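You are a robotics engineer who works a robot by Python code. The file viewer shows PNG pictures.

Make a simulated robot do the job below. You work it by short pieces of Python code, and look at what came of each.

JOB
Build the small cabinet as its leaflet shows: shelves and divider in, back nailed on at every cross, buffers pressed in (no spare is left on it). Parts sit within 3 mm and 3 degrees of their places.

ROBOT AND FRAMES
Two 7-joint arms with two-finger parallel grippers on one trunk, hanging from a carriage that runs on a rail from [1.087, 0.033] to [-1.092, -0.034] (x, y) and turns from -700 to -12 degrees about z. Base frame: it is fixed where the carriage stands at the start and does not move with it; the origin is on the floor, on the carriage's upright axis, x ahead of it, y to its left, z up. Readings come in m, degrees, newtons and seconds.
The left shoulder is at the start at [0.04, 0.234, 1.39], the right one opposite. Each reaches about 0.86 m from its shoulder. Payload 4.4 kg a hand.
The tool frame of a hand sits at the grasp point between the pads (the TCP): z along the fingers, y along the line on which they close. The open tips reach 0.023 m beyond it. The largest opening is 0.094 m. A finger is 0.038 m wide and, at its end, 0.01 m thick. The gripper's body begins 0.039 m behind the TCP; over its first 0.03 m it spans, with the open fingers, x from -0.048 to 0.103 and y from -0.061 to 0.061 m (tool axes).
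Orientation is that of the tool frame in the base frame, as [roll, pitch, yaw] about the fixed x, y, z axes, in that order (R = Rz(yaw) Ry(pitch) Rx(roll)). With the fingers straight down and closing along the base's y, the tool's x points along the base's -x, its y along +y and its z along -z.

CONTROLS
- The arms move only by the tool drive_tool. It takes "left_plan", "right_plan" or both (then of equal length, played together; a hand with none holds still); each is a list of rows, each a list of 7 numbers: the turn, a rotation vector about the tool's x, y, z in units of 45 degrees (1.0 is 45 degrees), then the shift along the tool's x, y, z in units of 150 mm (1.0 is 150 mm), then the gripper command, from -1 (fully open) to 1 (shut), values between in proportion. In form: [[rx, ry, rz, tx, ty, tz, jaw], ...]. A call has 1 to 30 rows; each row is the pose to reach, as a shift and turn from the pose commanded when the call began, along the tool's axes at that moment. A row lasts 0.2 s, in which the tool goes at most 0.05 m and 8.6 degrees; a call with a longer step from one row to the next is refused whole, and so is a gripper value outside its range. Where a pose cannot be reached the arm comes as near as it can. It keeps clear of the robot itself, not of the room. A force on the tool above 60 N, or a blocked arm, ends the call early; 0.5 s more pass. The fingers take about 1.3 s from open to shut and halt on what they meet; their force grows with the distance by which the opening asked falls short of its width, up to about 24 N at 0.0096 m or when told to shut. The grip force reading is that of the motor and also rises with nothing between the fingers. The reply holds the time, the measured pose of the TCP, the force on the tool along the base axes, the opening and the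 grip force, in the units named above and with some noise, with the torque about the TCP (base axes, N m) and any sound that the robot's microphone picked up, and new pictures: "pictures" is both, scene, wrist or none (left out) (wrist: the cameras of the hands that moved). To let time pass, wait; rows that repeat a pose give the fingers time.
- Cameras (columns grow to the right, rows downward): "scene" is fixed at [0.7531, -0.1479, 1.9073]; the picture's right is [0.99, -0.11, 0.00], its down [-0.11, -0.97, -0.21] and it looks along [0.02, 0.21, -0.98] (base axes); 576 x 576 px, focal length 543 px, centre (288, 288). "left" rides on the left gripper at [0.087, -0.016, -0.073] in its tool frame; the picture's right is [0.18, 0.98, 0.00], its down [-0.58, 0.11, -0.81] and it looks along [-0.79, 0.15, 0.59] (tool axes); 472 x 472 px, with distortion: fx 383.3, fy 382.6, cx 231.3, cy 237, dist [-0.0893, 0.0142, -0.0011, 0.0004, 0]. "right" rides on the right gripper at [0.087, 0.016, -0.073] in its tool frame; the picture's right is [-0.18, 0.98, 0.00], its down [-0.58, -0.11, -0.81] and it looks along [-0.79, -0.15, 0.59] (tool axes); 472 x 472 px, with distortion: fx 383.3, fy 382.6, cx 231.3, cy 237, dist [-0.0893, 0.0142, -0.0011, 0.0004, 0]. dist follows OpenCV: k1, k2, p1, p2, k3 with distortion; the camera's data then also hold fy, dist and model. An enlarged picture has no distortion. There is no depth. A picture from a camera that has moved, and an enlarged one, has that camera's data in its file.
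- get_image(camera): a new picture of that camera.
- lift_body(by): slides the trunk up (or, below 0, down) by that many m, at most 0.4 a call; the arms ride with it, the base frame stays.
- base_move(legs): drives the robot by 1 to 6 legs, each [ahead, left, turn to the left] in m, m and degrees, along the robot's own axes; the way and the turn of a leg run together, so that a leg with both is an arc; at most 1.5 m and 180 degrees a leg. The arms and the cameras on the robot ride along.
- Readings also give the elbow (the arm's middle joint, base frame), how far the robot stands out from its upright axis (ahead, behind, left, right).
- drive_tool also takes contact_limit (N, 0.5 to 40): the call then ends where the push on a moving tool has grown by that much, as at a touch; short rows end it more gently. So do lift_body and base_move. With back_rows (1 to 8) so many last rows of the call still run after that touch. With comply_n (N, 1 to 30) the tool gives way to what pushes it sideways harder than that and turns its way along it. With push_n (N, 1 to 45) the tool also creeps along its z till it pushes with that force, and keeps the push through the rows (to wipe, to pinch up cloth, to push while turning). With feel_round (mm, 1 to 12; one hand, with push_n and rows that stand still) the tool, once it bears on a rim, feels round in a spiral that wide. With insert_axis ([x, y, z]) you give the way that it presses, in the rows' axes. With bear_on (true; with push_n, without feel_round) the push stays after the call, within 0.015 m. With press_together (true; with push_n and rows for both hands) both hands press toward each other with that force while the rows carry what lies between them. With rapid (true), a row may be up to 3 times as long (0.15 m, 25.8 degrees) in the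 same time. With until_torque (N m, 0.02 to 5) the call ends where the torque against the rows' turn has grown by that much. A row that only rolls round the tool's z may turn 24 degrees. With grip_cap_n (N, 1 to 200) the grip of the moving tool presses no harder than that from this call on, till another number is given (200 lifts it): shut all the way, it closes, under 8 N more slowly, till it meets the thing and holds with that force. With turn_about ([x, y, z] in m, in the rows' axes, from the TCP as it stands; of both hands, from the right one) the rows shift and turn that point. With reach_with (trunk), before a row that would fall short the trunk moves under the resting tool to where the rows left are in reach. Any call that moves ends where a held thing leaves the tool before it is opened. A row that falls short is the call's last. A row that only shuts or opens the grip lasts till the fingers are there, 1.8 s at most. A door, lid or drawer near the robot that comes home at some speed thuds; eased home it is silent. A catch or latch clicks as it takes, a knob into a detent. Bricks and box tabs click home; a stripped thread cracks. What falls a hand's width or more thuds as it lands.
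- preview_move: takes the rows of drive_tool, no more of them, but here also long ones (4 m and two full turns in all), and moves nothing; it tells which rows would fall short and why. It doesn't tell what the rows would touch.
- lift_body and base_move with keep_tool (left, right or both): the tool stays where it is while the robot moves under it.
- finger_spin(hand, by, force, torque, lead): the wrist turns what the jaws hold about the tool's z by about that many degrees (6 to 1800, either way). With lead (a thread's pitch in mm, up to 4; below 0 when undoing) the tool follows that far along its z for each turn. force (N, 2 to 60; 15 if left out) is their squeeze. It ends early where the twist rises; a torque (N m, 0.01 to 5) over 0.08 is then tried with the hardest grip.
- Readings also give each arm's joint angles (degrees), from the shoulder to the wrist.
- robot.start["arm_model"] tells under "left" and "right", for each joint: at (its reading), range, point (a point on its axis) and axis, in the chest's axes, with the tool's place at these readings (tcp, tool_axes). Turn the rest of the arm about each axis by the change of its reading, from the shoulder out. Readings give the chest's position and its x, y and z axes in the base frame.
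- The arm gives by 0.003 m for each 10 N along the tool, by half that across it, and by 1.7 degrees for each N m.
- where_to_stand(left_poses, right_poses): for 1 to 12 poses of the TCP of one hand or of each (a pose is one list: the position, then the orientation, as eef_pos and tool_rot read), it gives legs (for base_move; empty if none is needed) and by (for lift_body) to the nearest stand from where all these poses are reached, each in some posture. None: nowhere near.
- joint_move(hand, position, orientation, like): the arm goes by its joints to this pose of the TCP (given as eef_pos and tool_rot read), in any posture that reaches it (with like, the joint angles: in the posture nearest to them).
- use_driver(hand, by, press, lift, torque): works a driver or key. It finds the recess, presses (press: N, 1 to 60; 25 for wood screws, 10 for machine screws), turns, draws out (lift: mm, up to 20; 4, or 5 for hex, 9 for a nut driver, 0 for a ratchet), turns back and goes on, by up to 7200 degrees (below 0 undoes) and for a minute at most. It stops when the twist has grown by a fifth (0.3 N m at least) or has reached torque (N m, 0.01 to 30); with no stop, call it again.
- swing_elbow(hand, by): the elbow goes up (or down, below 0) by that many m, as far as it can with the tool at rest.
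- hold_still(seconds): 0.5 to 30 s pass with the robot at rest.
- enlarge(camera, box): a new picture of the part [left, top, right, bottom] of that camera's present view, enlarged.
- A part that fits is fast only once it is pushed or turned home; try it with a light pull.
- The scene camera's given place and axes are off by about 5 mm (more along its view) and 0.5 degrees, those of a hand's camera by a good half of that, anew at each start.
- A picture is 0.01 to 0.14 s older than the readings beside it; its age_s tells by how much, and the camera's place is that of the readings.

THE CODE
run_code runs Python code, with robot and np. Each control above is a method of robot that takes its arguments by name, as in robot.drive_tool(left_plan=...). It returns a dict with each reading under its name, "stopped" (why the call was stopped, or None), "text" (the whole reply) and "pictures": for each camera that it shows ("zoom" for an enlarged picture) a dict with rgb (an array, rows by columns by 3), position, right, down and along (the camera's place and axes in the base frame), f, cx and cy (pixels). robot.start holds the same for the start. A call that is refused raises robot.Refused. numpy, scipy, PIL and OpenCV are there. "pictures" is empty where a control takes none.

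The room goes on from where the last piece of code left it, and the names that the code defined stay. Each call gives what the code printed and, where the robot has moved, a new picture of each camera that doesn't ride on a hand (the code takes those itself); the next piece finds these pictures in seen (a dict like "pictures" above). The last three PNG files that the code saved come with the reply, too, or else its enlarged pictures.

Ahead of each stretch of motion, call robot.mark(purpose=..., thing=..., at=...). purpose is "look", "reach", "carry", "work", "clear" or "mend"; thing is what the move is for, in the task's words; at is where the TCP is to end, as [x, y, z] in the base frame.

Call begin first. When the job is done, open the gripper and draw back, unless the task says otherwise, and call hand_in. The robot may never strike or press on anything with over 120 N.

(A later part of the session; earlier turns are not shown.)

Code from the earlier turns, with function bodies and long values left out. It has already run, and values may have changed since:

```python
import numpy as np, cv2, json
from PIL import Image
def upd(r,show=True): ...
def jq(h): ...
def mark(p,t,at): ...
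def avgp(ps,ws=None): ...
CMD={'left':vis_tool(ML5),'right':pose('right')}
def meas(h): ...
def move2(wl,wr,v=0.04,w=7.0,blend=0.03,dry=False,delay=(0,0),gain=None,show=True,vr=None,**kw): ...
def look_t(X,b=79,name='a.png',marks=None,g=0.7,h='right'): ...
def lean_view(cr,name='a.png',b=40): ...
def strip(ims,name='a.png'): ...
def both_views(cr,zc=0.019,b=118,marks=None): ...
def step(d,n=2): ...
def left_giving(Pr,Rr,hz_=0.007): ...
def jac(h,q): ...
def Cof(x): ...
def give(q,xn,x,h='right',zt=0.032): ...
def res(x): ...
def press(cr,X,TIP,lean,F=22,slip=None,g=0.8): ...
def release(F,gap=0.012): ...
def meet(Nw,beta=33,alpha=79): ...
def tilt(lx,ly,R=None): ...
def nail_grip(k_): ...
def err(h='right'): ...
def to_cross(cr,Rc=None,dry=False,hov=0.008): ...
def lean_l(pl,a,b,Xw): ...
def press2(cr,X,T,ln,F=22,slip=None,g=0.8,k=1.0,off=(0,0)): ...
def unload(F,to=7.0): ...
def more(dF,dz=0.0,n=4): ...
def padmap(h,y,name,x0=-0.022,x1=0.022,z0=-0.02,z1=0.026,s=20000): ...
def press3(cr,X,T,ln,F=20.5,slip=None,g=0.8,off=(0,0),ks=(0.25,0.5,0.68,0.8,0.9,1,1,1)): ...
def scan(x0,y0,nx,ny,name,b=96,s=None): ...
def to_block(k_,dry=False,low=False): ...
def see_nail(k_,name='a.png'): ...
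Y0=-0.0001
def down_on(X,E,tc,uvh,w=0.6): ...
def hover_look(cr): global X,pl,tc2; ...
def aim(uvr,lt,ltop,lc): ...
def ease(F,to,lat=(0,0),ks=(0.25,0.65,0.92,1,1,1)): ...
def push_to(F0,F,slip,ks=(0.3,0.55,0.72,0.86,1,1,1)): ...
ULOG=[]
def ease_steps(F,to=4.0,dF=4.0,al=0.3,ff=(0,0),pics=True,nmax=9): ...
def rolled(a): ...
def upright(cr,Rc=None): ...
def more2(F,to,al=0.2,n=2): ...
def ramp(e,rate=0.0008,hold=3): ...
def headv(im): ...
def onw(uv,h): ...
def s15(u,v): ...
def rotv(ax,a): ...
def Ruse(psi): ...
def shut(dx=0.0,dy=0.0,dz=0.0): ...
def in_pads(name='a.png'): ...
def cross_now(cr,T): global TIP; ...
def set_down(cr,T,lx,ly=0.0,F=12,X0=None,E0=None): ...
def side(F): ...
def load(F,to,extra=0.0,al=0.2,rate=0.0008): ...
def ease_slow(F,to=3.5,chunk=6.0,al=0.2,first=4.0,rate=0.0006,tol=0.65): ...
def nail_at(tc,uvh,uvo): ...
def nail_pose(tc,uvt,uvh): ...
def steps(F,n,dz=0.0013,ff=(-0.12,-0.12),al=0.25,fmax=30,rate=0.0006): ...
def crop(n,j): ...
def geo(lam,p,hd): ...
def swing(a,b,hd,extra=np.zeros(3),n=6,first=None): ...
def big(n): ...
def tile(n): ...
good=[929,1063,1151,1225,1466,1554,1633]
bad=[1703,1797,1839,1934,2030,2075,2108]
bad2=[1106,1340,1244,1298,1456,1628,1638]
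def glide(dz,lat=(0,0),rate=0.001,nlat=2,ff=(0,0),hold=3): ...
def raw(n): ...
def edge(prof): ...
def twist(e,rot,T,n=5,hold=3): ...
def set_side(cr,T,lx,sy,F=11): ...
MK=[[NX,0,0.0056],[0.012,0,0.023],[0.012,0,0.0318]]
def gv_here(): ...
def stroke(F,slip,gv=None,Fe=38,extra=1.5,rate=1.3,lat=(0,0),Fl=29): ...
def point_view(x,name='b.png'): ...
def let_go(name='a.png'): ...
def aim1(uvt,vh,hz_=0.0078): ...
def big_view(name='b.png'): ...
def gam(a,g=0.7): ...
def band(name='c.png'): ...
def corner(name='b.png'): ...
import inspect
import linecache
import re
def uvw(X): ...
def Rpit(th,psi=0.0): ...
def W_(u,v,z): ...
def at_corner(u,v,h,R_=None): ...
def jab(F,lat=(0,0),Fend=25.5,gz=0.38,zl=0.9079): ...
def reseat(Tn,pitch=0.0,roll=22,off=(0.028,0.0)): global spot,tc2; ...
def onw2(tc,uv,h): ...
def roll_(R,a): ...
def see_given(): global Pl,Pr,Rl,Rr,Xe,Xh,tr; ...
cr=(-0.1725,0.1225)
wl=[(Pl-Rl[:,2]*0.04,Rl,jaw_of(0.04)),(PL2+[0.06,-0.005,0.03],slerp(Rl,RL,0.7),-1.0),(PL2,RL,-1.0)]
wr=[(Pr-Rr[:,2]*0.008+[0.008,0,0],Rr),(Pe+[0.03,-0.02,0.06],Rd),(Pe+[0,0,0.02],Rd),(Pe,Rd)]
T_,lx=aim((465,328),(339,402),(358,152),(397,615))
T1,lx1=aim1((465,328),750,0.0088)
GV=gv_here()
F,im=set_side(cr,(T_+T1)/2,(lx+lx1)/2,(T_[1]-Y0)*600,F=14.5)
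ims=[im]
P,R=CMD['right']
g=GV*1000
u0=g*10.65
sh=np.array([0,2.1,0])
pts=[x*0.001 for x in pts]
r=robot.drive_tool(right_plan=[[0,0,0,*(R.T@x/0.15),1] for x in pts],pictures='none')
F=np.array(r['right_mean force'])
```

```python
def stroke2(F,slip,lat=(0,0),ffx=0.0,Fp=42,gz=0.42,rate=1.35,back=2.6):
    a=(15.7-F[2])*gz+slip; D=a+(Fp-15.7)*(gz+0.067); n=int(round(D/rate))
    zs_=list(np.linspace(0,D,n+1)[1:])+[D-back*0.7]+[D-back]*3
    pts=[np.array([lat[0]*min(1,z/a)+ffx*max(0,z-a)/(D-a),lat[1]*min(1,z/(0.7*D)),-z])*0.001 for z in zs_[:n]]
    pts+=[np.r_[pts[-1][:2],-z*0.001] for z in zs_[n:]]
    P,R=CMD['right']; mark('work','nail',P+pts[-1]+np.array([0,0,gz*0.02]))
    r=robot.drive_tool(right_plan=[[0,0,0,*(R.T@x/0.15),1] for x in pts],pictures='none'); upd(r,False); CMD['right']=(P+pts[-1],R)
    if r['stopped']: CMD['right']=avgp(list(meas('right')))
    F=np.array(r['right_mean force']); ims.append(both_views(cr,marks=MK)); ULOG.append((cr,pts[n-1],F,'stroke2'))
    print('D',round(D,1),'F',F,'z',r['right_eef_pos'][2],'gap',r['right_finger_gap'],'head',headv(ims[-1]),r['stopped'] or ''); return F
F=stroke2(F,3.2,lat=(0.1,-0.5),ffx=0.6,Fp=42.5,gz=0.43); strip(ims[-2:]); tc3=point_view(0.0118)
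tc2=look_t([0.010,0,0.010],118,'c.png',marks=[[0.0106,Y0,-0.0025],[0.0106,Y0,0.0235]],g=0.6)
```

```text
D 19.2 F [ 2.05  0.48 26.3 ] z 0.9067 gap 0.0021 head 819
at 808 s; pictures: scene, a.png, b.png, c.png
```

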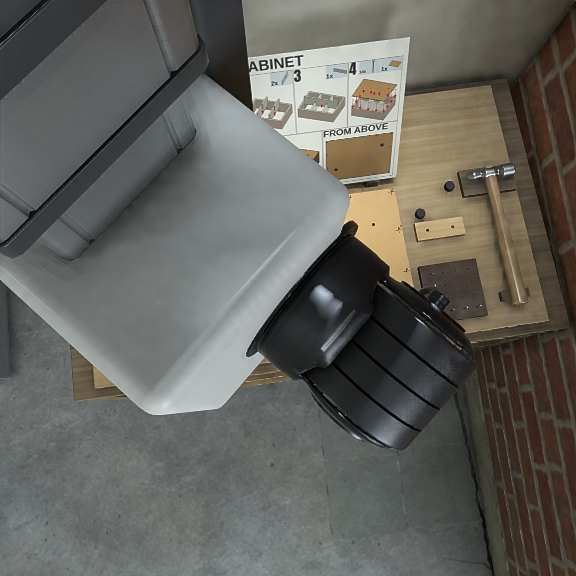

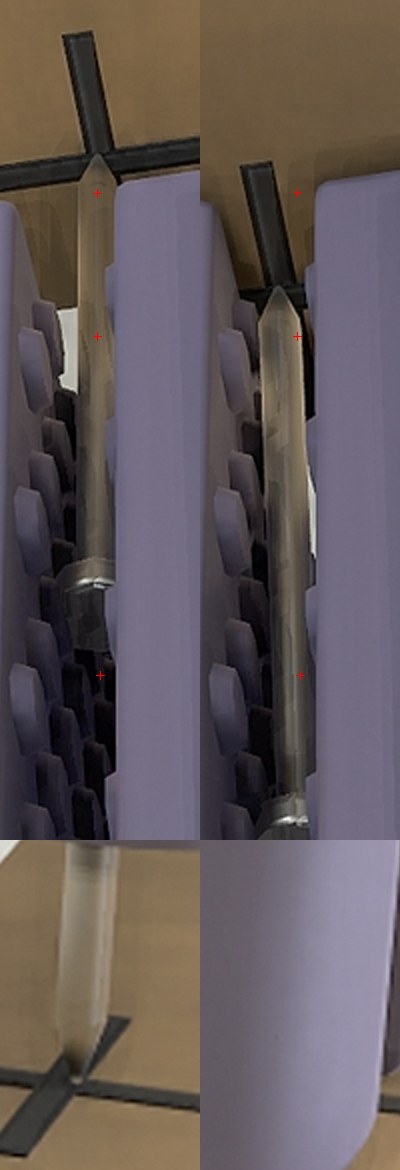

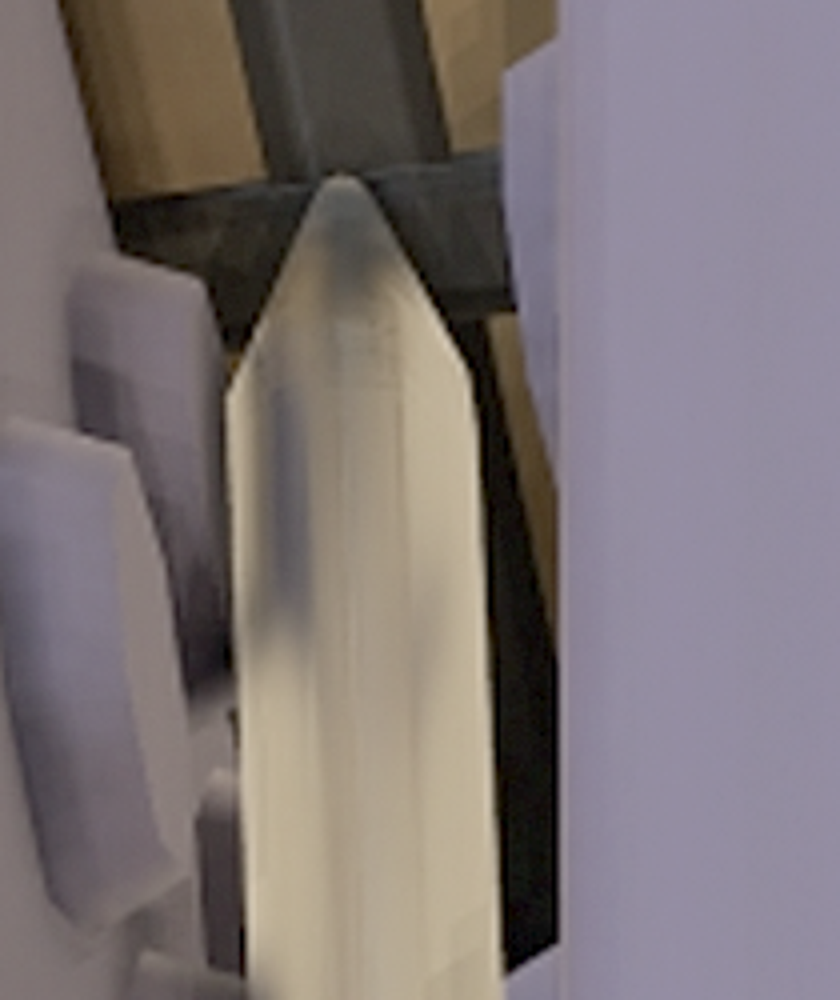

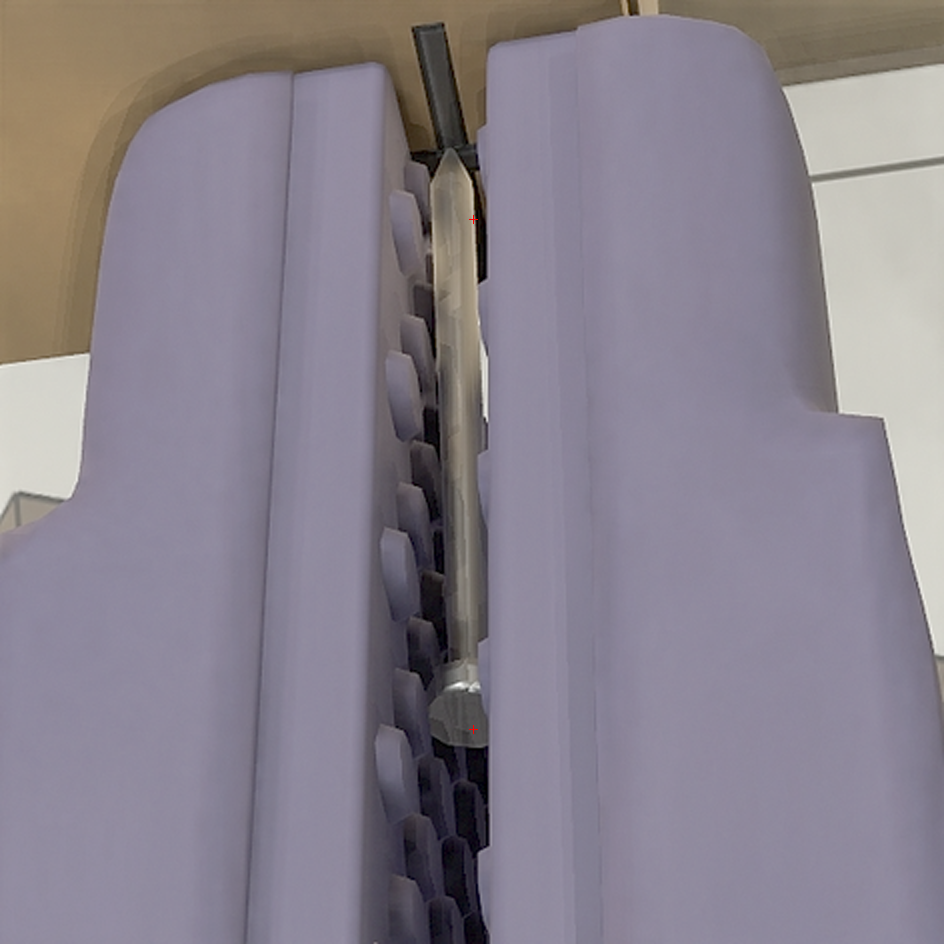

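```python
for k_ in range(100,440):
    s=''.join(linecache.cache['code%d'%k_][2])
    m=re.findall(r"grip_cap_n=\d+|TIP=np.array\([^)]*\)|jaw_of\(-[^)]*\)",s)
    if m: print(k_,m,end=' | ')
print()
for i,u in enumerate(ULOG):
    try: print(i,u[0],(np.array(u[1])*1000).round(1),np.array(u[2]).round(1),u[3] if isinstance(u[3],str) else '')
    except Exception as e: print(i,u)
import os,json
ps=sorted(os.listdir('pics')); zs=sorted([p for p in ps if p.endswith('zoom.json')],key=lambda s:int(s.split('_')[0]))
ZJ=[(int(p.split('_')[0]),json.load(open('pics/'+p))) for p in zs]
PV=[n for n,j in ZJ if 4300<j['f']<4700 and j['along'][1]>0.5 and n>2200]; print(PV)
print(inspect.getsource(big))
```

```text
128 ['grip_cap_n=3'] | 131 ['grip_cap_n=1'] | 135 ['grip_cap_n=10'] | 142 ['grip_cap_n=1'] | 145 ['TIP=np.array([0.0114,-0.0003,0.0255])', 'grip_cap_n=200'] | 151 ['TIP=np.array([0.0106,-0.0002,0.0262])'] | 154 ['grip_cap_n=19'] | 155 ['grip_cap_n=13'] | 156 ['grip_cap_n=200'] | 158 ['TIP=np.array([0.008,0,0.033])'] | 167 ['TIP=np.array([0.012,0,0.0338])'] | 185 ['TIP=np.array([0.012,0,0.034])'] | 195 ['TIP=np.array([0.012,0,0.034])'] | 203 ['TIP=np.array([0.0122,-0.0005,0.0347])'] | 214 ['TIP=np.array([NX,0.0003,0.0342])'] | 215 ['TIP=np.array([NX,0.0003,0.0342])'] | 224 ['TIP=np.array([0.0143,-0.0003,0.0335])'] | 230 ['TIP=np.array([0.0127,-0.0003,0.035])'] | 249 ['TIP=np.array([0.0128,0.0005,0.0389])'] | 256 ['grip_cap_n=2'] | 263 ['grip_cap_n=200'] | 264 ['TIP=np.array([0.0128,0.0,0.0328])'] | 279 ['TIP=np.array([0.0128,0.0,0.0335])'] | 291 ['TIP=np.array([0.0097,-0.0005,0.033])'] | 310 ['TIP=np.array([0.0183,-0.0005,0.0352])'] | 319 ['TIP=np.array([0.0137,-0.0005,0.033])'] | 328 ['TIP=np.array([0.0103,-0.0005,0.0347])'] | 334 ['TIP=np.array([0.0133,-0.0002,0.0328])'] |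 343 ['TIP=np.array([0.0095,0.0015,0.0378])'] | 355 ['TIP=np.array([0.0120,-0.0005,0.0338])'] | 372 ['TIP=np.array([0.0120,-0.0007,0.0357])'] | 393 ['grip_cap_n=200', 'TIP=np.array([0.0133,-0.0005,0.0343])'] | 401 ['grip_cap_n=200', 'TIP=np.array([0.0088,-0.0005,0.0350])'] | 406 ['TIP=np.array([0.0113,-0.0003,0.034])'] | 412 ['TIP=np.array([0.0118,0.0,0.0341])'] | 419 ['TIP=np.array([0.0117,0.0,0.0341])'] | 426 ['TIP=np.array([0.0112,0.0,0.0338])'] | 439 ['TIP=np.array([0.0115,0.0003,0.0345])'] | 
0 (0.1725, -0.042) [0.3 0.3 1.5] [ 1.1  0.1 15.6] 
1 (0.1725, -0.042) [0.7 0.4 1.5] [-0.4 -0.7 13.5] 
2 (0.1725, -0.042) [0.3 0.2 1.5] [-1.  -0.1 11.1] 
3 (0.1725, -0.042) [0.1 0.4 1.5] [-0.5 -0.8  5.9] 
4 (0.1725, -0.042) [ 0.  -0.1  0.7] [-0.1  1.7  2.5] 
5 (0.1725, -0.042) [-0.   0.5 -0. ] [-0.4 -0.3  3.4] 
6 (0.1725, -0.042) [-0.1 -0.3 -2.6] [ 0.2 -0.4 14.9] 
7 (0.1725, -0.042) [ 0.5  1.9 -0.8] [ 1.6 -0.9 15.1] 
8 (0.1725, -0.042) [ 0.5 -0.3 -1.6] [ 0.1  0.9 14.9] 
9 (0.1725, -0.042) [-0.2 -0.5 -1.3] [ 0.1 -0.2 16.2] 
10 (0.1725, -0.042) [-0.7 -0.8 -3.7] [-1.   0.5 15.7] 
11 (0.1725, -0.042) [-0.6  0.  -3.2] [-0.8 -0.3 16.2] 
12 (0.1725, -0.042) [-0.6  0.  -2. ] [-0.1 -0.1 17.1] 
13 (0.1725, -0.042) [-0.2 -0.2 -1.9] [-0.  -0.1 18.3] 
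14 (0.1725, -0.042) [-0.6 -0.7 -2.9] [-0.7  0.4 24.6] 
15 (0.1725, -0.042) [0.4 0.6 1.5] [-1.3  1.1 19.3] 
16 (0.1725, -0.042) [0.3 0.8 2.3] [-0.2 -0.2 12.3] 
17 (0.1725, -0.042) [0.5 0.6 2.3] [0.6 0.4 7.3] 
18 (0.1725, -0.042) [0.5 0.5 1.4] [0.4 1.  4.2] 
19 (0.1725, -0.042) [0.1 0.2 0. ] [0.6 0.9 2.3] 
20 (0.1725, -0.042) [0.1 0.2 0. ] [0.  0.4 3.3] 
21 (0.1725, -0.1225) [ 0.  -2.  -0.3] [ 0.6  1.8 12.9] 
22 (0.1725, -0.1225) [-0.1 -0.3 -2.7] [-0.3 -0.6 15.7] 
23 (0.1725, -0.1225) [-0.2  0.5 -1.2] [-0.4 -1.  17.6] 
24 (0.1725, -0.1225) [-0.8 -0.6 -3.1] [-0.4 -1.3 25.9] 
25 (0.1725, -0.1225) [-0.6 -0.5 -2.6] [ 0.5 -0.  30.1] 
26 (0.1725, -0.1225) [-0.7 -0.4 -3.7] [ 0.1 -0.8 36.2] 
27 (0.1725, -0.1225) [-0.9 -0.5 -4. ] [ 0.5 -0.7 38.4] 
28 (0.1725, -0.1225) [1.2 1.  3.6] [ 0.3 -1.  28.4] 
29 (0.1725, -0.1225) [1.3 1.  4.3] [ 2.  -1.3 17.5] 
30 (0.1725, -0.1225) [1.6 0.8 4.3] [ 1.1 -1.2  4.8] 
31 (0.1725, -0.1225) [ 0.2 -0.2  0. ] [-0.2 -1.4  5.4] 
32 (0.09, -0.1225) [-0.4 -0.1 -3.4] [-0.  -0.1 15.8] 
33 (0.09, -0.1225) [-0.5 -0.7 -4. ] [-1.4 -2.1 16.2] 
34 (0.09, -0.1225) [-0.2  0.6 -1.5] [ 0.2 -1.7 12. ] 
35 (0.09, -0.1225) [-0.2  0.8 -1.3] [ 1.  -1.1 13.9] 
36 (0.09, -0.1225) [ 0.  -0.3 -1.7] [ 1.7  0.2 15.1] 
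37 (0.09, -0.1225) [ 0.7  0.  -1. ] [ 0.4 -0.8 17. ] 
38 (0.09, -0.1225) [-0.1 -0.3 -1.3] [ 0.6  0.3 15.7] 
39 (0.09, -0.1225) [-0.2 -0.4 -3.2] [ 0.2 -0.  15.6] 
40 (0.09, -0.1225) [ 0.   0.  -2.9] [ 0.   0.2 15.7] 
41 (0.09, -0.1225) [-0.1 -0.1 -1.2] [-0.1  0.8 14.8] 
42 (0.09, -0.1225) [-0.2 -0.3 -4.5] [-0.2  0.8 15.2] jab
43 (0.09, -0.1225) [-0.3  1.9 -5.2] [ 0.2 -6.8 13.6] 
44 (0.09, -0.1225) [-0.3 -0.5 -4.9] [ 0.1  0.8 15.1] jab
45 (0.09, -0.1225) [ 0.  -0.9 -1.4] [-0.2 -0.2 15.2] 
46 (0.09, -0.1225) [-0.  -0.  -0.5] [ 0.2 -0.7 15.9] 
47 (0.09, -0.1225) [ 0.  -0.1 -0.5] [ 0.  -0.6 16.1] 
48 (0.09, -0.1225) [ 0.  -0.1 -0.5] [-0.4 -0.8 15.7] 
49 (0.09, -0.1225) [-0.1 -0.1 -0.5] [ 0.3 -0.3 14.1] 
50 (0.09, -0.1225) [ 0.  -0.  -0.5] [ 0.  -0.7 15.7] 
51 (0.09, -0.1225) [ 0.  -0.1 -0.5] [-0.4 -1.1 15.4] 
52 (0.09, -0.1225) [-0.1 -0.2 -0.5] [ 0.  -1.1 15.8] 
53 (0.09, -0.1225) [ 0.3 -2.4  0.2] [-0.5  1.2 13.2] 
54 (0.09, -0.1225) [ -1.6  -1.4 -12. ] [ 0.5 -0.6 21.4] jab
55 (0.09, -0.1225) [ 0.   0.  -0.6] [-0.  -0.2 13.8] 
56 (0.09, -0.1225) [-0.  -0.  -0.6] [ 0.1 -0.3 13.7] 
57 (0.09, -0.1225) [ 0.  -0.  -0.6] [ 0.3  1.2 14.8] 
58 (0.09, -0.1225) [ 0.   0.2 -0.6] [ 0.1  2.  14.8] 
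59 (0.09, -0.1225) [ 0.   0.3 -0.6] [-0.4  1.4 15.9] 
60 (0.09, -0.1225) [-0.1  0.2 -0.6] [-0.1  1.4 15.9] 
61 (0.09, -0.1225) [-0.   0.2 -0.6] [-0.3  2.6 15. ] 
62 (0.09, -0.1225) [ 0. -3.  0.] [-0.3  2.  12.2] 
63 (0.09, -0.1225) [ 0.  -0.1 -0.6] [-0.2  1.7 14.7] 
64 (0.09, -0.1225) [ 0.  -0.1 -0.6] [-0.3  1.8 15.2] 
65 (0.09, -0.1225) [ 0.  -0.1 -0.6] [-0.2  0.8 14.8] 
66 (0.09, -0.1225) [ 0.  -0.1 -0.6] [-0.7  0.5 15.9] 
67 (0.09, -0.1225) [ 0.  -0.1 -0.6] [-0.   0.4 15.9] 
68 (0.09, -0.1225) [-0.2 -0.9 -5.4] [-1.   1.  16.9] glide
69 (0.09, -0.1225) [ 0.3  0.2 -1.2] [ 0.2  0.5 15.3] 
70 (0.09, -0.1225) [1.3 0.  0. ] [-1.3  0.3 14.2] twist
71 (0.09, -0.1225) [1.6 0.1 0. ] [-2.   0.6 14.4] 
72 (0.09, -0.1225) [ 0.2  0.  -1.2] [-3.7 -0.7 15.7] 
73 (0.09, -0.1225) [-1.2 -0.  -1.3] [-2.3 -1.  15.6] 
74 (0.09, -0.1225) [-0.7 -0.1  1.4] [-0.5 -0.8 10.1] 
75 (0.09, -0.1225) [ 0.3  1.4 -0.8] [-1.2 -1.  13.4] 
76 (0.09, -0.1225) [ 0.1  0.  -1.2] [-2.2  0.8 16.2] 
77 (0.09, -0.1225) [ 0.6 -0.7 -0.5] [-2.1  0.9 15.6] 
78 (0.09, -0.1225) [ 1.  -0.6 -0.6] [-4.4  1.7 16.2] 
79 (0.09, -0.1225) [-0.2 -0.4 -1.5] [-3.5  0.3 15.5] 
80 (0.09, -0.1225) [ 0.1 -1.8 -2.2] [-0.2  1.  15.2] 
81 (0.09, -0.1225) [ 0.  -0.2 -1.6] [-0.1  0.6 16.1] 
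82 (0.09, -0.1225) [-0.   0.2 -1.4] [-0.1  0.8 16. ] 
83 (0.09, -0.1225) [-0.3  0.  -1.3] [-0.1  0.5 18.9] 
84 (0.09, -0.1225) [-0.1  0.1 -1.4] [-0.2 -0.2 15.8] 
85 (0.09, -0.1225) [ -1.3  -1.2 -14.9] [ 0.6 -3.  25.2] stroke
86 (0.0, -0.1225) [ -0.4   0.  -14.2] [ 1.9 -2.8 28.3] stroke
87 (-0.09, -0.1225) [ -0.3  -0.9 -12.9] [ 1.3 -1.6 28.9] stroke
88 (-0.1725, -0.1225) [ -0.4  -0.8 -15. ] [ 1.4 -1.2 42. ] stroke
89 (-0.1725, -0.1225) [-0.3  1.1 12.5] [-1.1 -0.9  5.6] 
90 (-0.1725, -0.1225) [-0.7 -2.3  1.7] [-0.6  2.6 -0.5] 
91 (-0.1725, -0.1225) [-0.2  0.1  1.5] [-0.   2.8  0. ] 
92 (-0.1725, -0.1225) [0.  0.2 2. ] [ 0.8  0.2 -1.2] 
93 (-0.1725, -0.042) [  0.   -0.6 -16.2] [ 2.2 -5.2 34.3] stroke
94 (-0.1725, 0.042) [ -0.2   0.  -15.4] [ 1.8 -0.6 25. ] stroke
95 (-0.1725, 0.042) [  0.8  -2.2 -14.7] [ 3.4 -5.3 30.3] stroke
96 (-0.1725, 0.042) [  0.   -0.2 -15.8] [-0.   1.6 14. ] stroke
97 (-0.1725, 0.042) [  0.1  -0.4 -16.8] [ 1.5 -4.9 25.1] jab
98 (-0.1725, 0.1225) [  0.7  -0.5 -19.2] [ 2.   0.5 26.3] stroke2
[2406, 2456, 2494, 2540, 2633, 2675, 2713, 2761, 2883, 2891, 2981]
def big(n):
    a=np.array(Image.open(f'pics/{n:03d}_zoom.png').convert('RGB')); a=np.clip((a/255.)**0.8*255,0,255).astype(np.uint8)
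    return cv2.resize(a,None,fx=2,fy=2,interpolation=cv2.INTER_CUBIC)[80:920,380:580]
at 808 s; pictures: none, as the robot has not moved
```

```python
def pv(n):
    a=np.array(Image.open(f'pics/{n:03d}_zoom.png').convert('RGB')); a=np.clip((a/255.)**0.6*255,0,255).astype(np.uint8)
    im=np.ascontiguousarray(cv2.resize(a[110:360,170:300],None,fx=2,fy=2,interpolation=cv2.INTER_CUBIC)); cv2.putText(im,str(n),(5,20),0,0.7,(255,0,0),2); return im
L=[pv(n) for n in PV]+[np.zeros((500,260,3),np.uint8)]
Image.fromarray(np.vstack([np.hstack(L[:6]),np.hstack(L[6:12])])).save('a.png')
BV=[n for n,j in ZJ if (round(j['f']),round(j['cx']),round(j['cy']))==(1501,233,605) and n>2380]; print(BV)
def bg(n):
    im=np.ascontiguousarray(np.array(Image.open(f'pics/{n:03d}_zoom.png').convert('RGB'))); im=np.clip((im/255.)**0.7*255,0,255).astype(np.uint8)
    im=np.ascontiguousarray(cv2.resize(im,None,fx=2,fy=2,interpolation=cv2.INTER_CUBIC)[180:944,420:520]); cv2.putText(im,str(n),(5,20),0,0.6,(255,0,0),2); return im
Image.fromarray(np.hstack([bg(n) for n in BV[:17]])).save('b.png'); Image.fromarray(np.hstack([bg(n) for n in BV[17:]])).save('c.png')
```

```text
[2390, 2397, 2443, 2450, 2486, 2491, 2532, 2537, 2544, 2550, 2556, 2562, 2568, 2580, 2592, 2623, 2630, 2665, 2672, 2703, 2710, 2751, 2758, 2871, 2880, 2962, 2970, 2978]
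at 808 s; pictures: a.png, b.png, c.png
```

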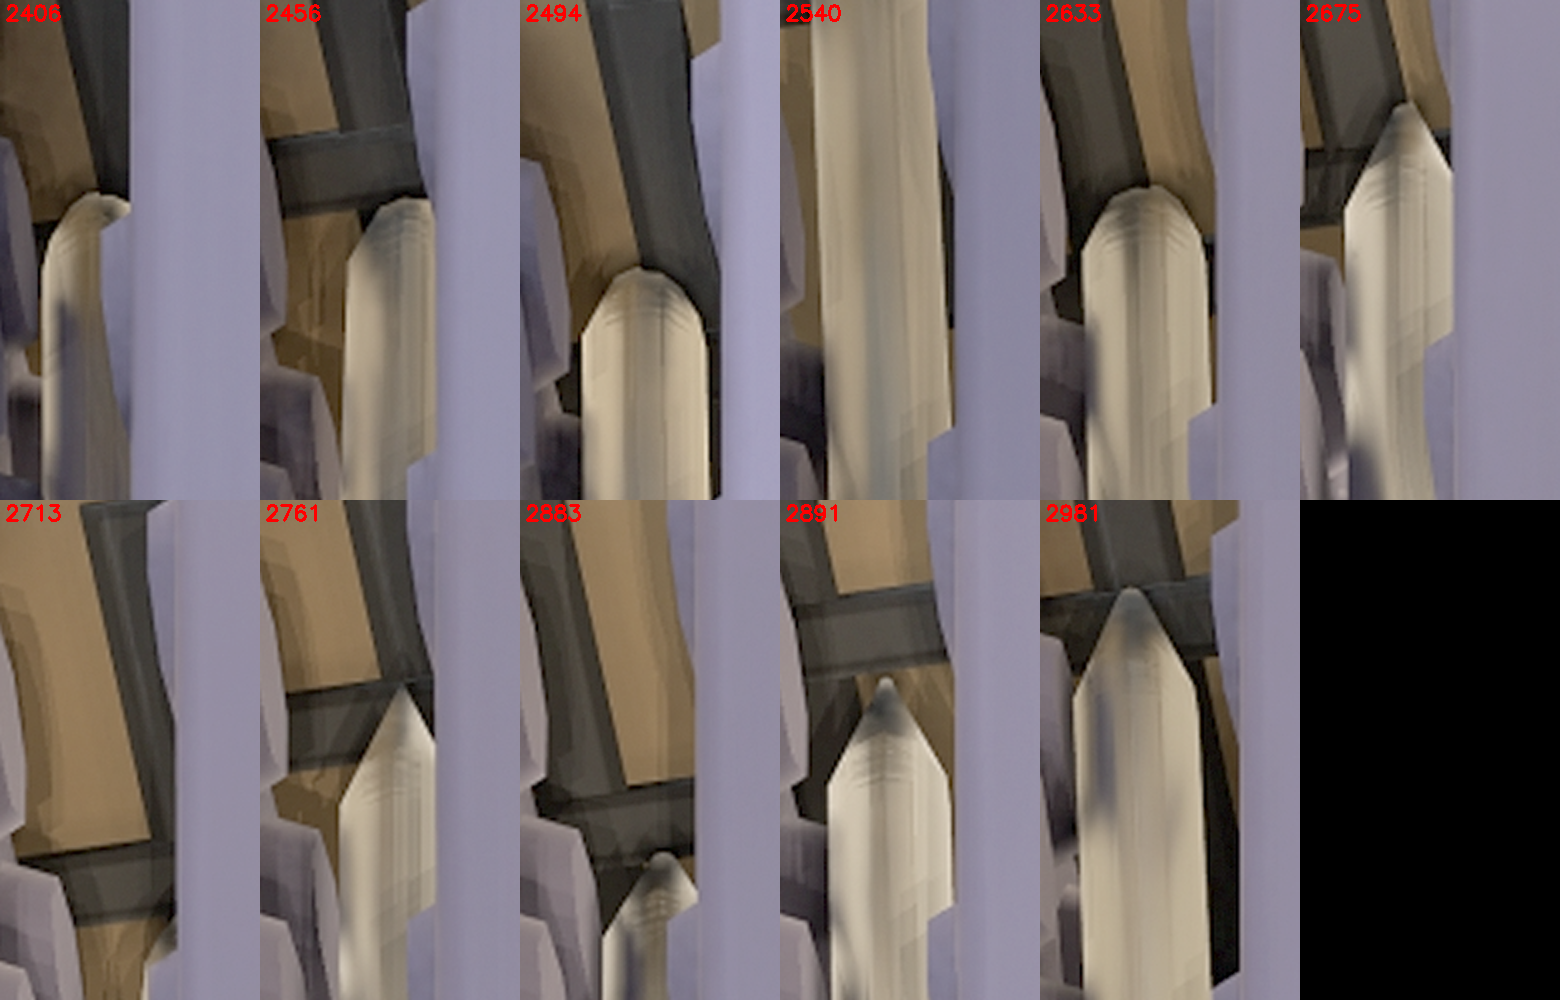

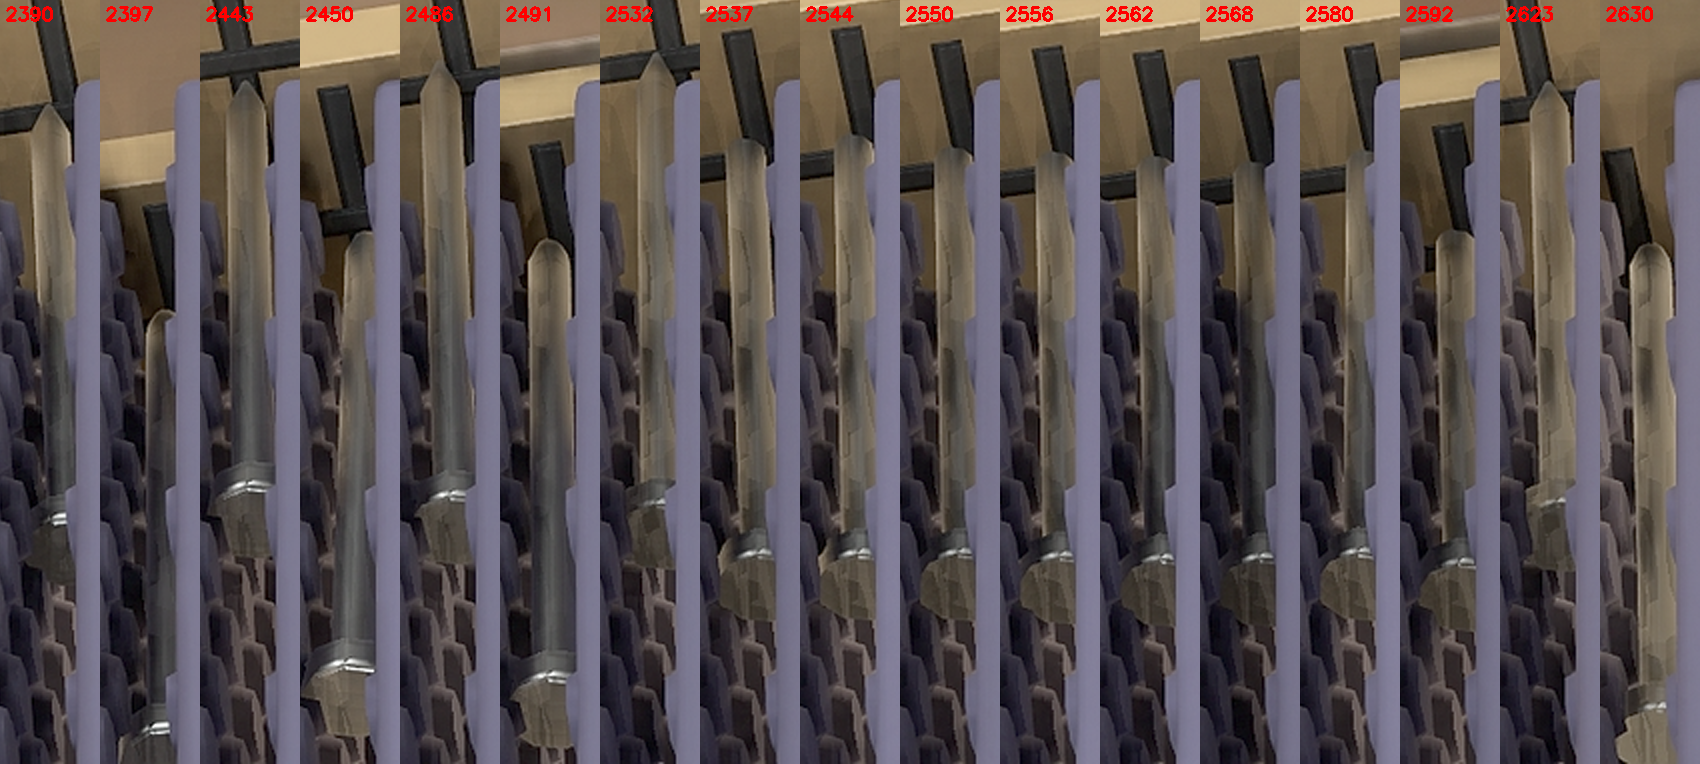

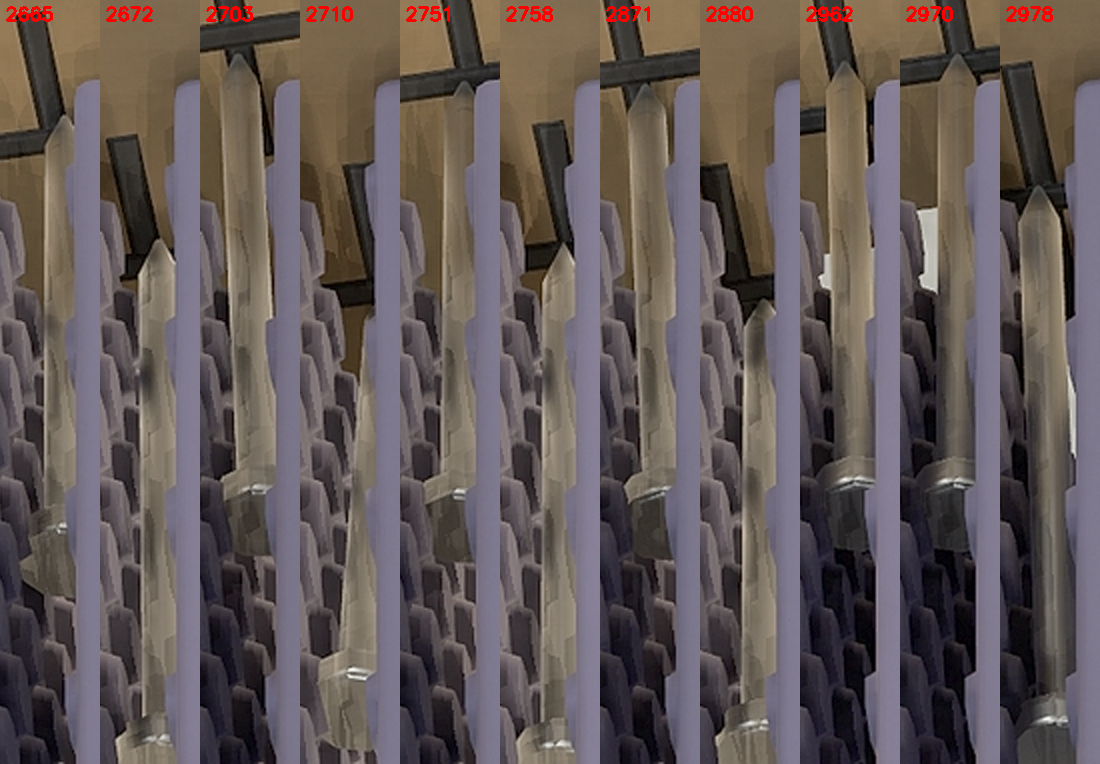

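```python
print(good,bad,bad2)
BV0=[n for n,j in ZJ if (round(j['f']),round(j['cx']),round(j['cy']))==(1501,233,605) and n<=2380]; print(len(BV0))
print([(n,headv(big(n))) for n in BV0])
def bg(n):
    im=np.ascontiguousarray(np.array(Image.open(f'pics/{n:03d}_zoom.png').convert('RGB'))); im=np.clip((im/255.)**0.7*255,0,255).astype(np.uint8)
    im=np.ascontiguousarray(cv2.resize(im,None,fx=2,fy=2,interpolation=cv2.INTER_CUBIC)[180:900,430:510]); cv2.putText(im,str(n),(2,14),0,0.5,(255,0,0),2); im[20:60,47]=(255,0,0); return im
def sheet(L,name):
    L=[bg(n) for n in L]; L+=[np.zeros_like(L[0])]*(44-len(L)); Image.fromarray(np.vstack([np.hstack(L[:22]),np.hstack(L[22:44])])).save(name)
sheet(BV0[:44],'a.png'); sheet(BV0[44:88],'b.png'); sheet(BV0[88:132],'c.png') if len(BV0)>88 else None
```

```text
[929, 1063, 1151, 1225, 1466, 1554, 1633] [1703, 1797, 1839, 1934, 2030, 2075, 2108] [1106, 1340, 1244, 1298, 1456, 1628, 1638]
136
[(918, 610), (923, 610), (929, 627), (935, 627), (941, 629), (947, 629), (951, 430), (983, 645), (1063, 601), (1068, 600), (1073, 600), (1106, 737), (1111, 779), (1122, 809), (1151, 618), (1156, 612), (1161, 839), (1225, 567), (1230, 568), (1234, 570), (1239, 621), (1244, 721), (1249, 720), (1253, 720), (1257, 720), (1261, 720), (1265, 720), (1269, 720), (1298, 606), (1307, 643), (1335, 537), (1340, 593), (1345, 654), (1350, 678), (1355, 685), (1360, 724), (1451, 463), (1456, 514), (1461, 551), (1466, 592), (1471, 587), (1476, 589), (1480, 590), (1484, 590), (1488, 590), (1492, 589), (1496, 589), (1500, 589), (1505, 587), (1510, 617), (1544, 586), (1549, 591), (1554, 616), (1559, 619), (1564, 623), (1568, 626), (1572, 626), (1576, 631), (1581, 628), (1585, 632), (1589, 630), (1593, 630), (1598, 622), (1628, 573), (1633, 602), (1638, 698), (1677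, 577), (1684, 577), (1691, 586), (1698, 623), (1703, 623), (1708, 666), (1783, 504), (1790, 526), (1797, 584), (1802, 622), (1808, 741), (1839, 524), (1846, 590), (1853, 599), (1884, 565), (1888, 567), (1895, 565), (1902, 566), (1934, 579), (1941, 658), (1948, 687), (1952, 693), (1956, 705), (1960, 728), (1964, 734), (1968, 740), (1972, 740), (1976, 748), (2012, 430), (2016, 442), (2023, 568), (2030, 573), (2037, 762), (2054, 552), (2059, 552), (2063, 552), (2067, 568), (2071, 568), (2075, 587), (2079, 605), (2083, 629), (2088, 636), (2092, 641), (2096, 642), (2100, 642), (2104, 662), (2108, 690), (2135, 552), (2142, 642), (2149, 647), (2168, 647), (2173, 647), (2177, 656), (2182, 657), (2186, 663), (2191, 694), (2196, 750), (2234, 495), (2241, 500), (2245, 514), (2252, 526), (2259, 539), (2266, 588), (2274, 588), (2329, 602), (2336, 616), (2343, 654), (2347, 659), (2352, 658), (2357, 731)]
at 808 s; pictures: a.png, b.png, c.png
```

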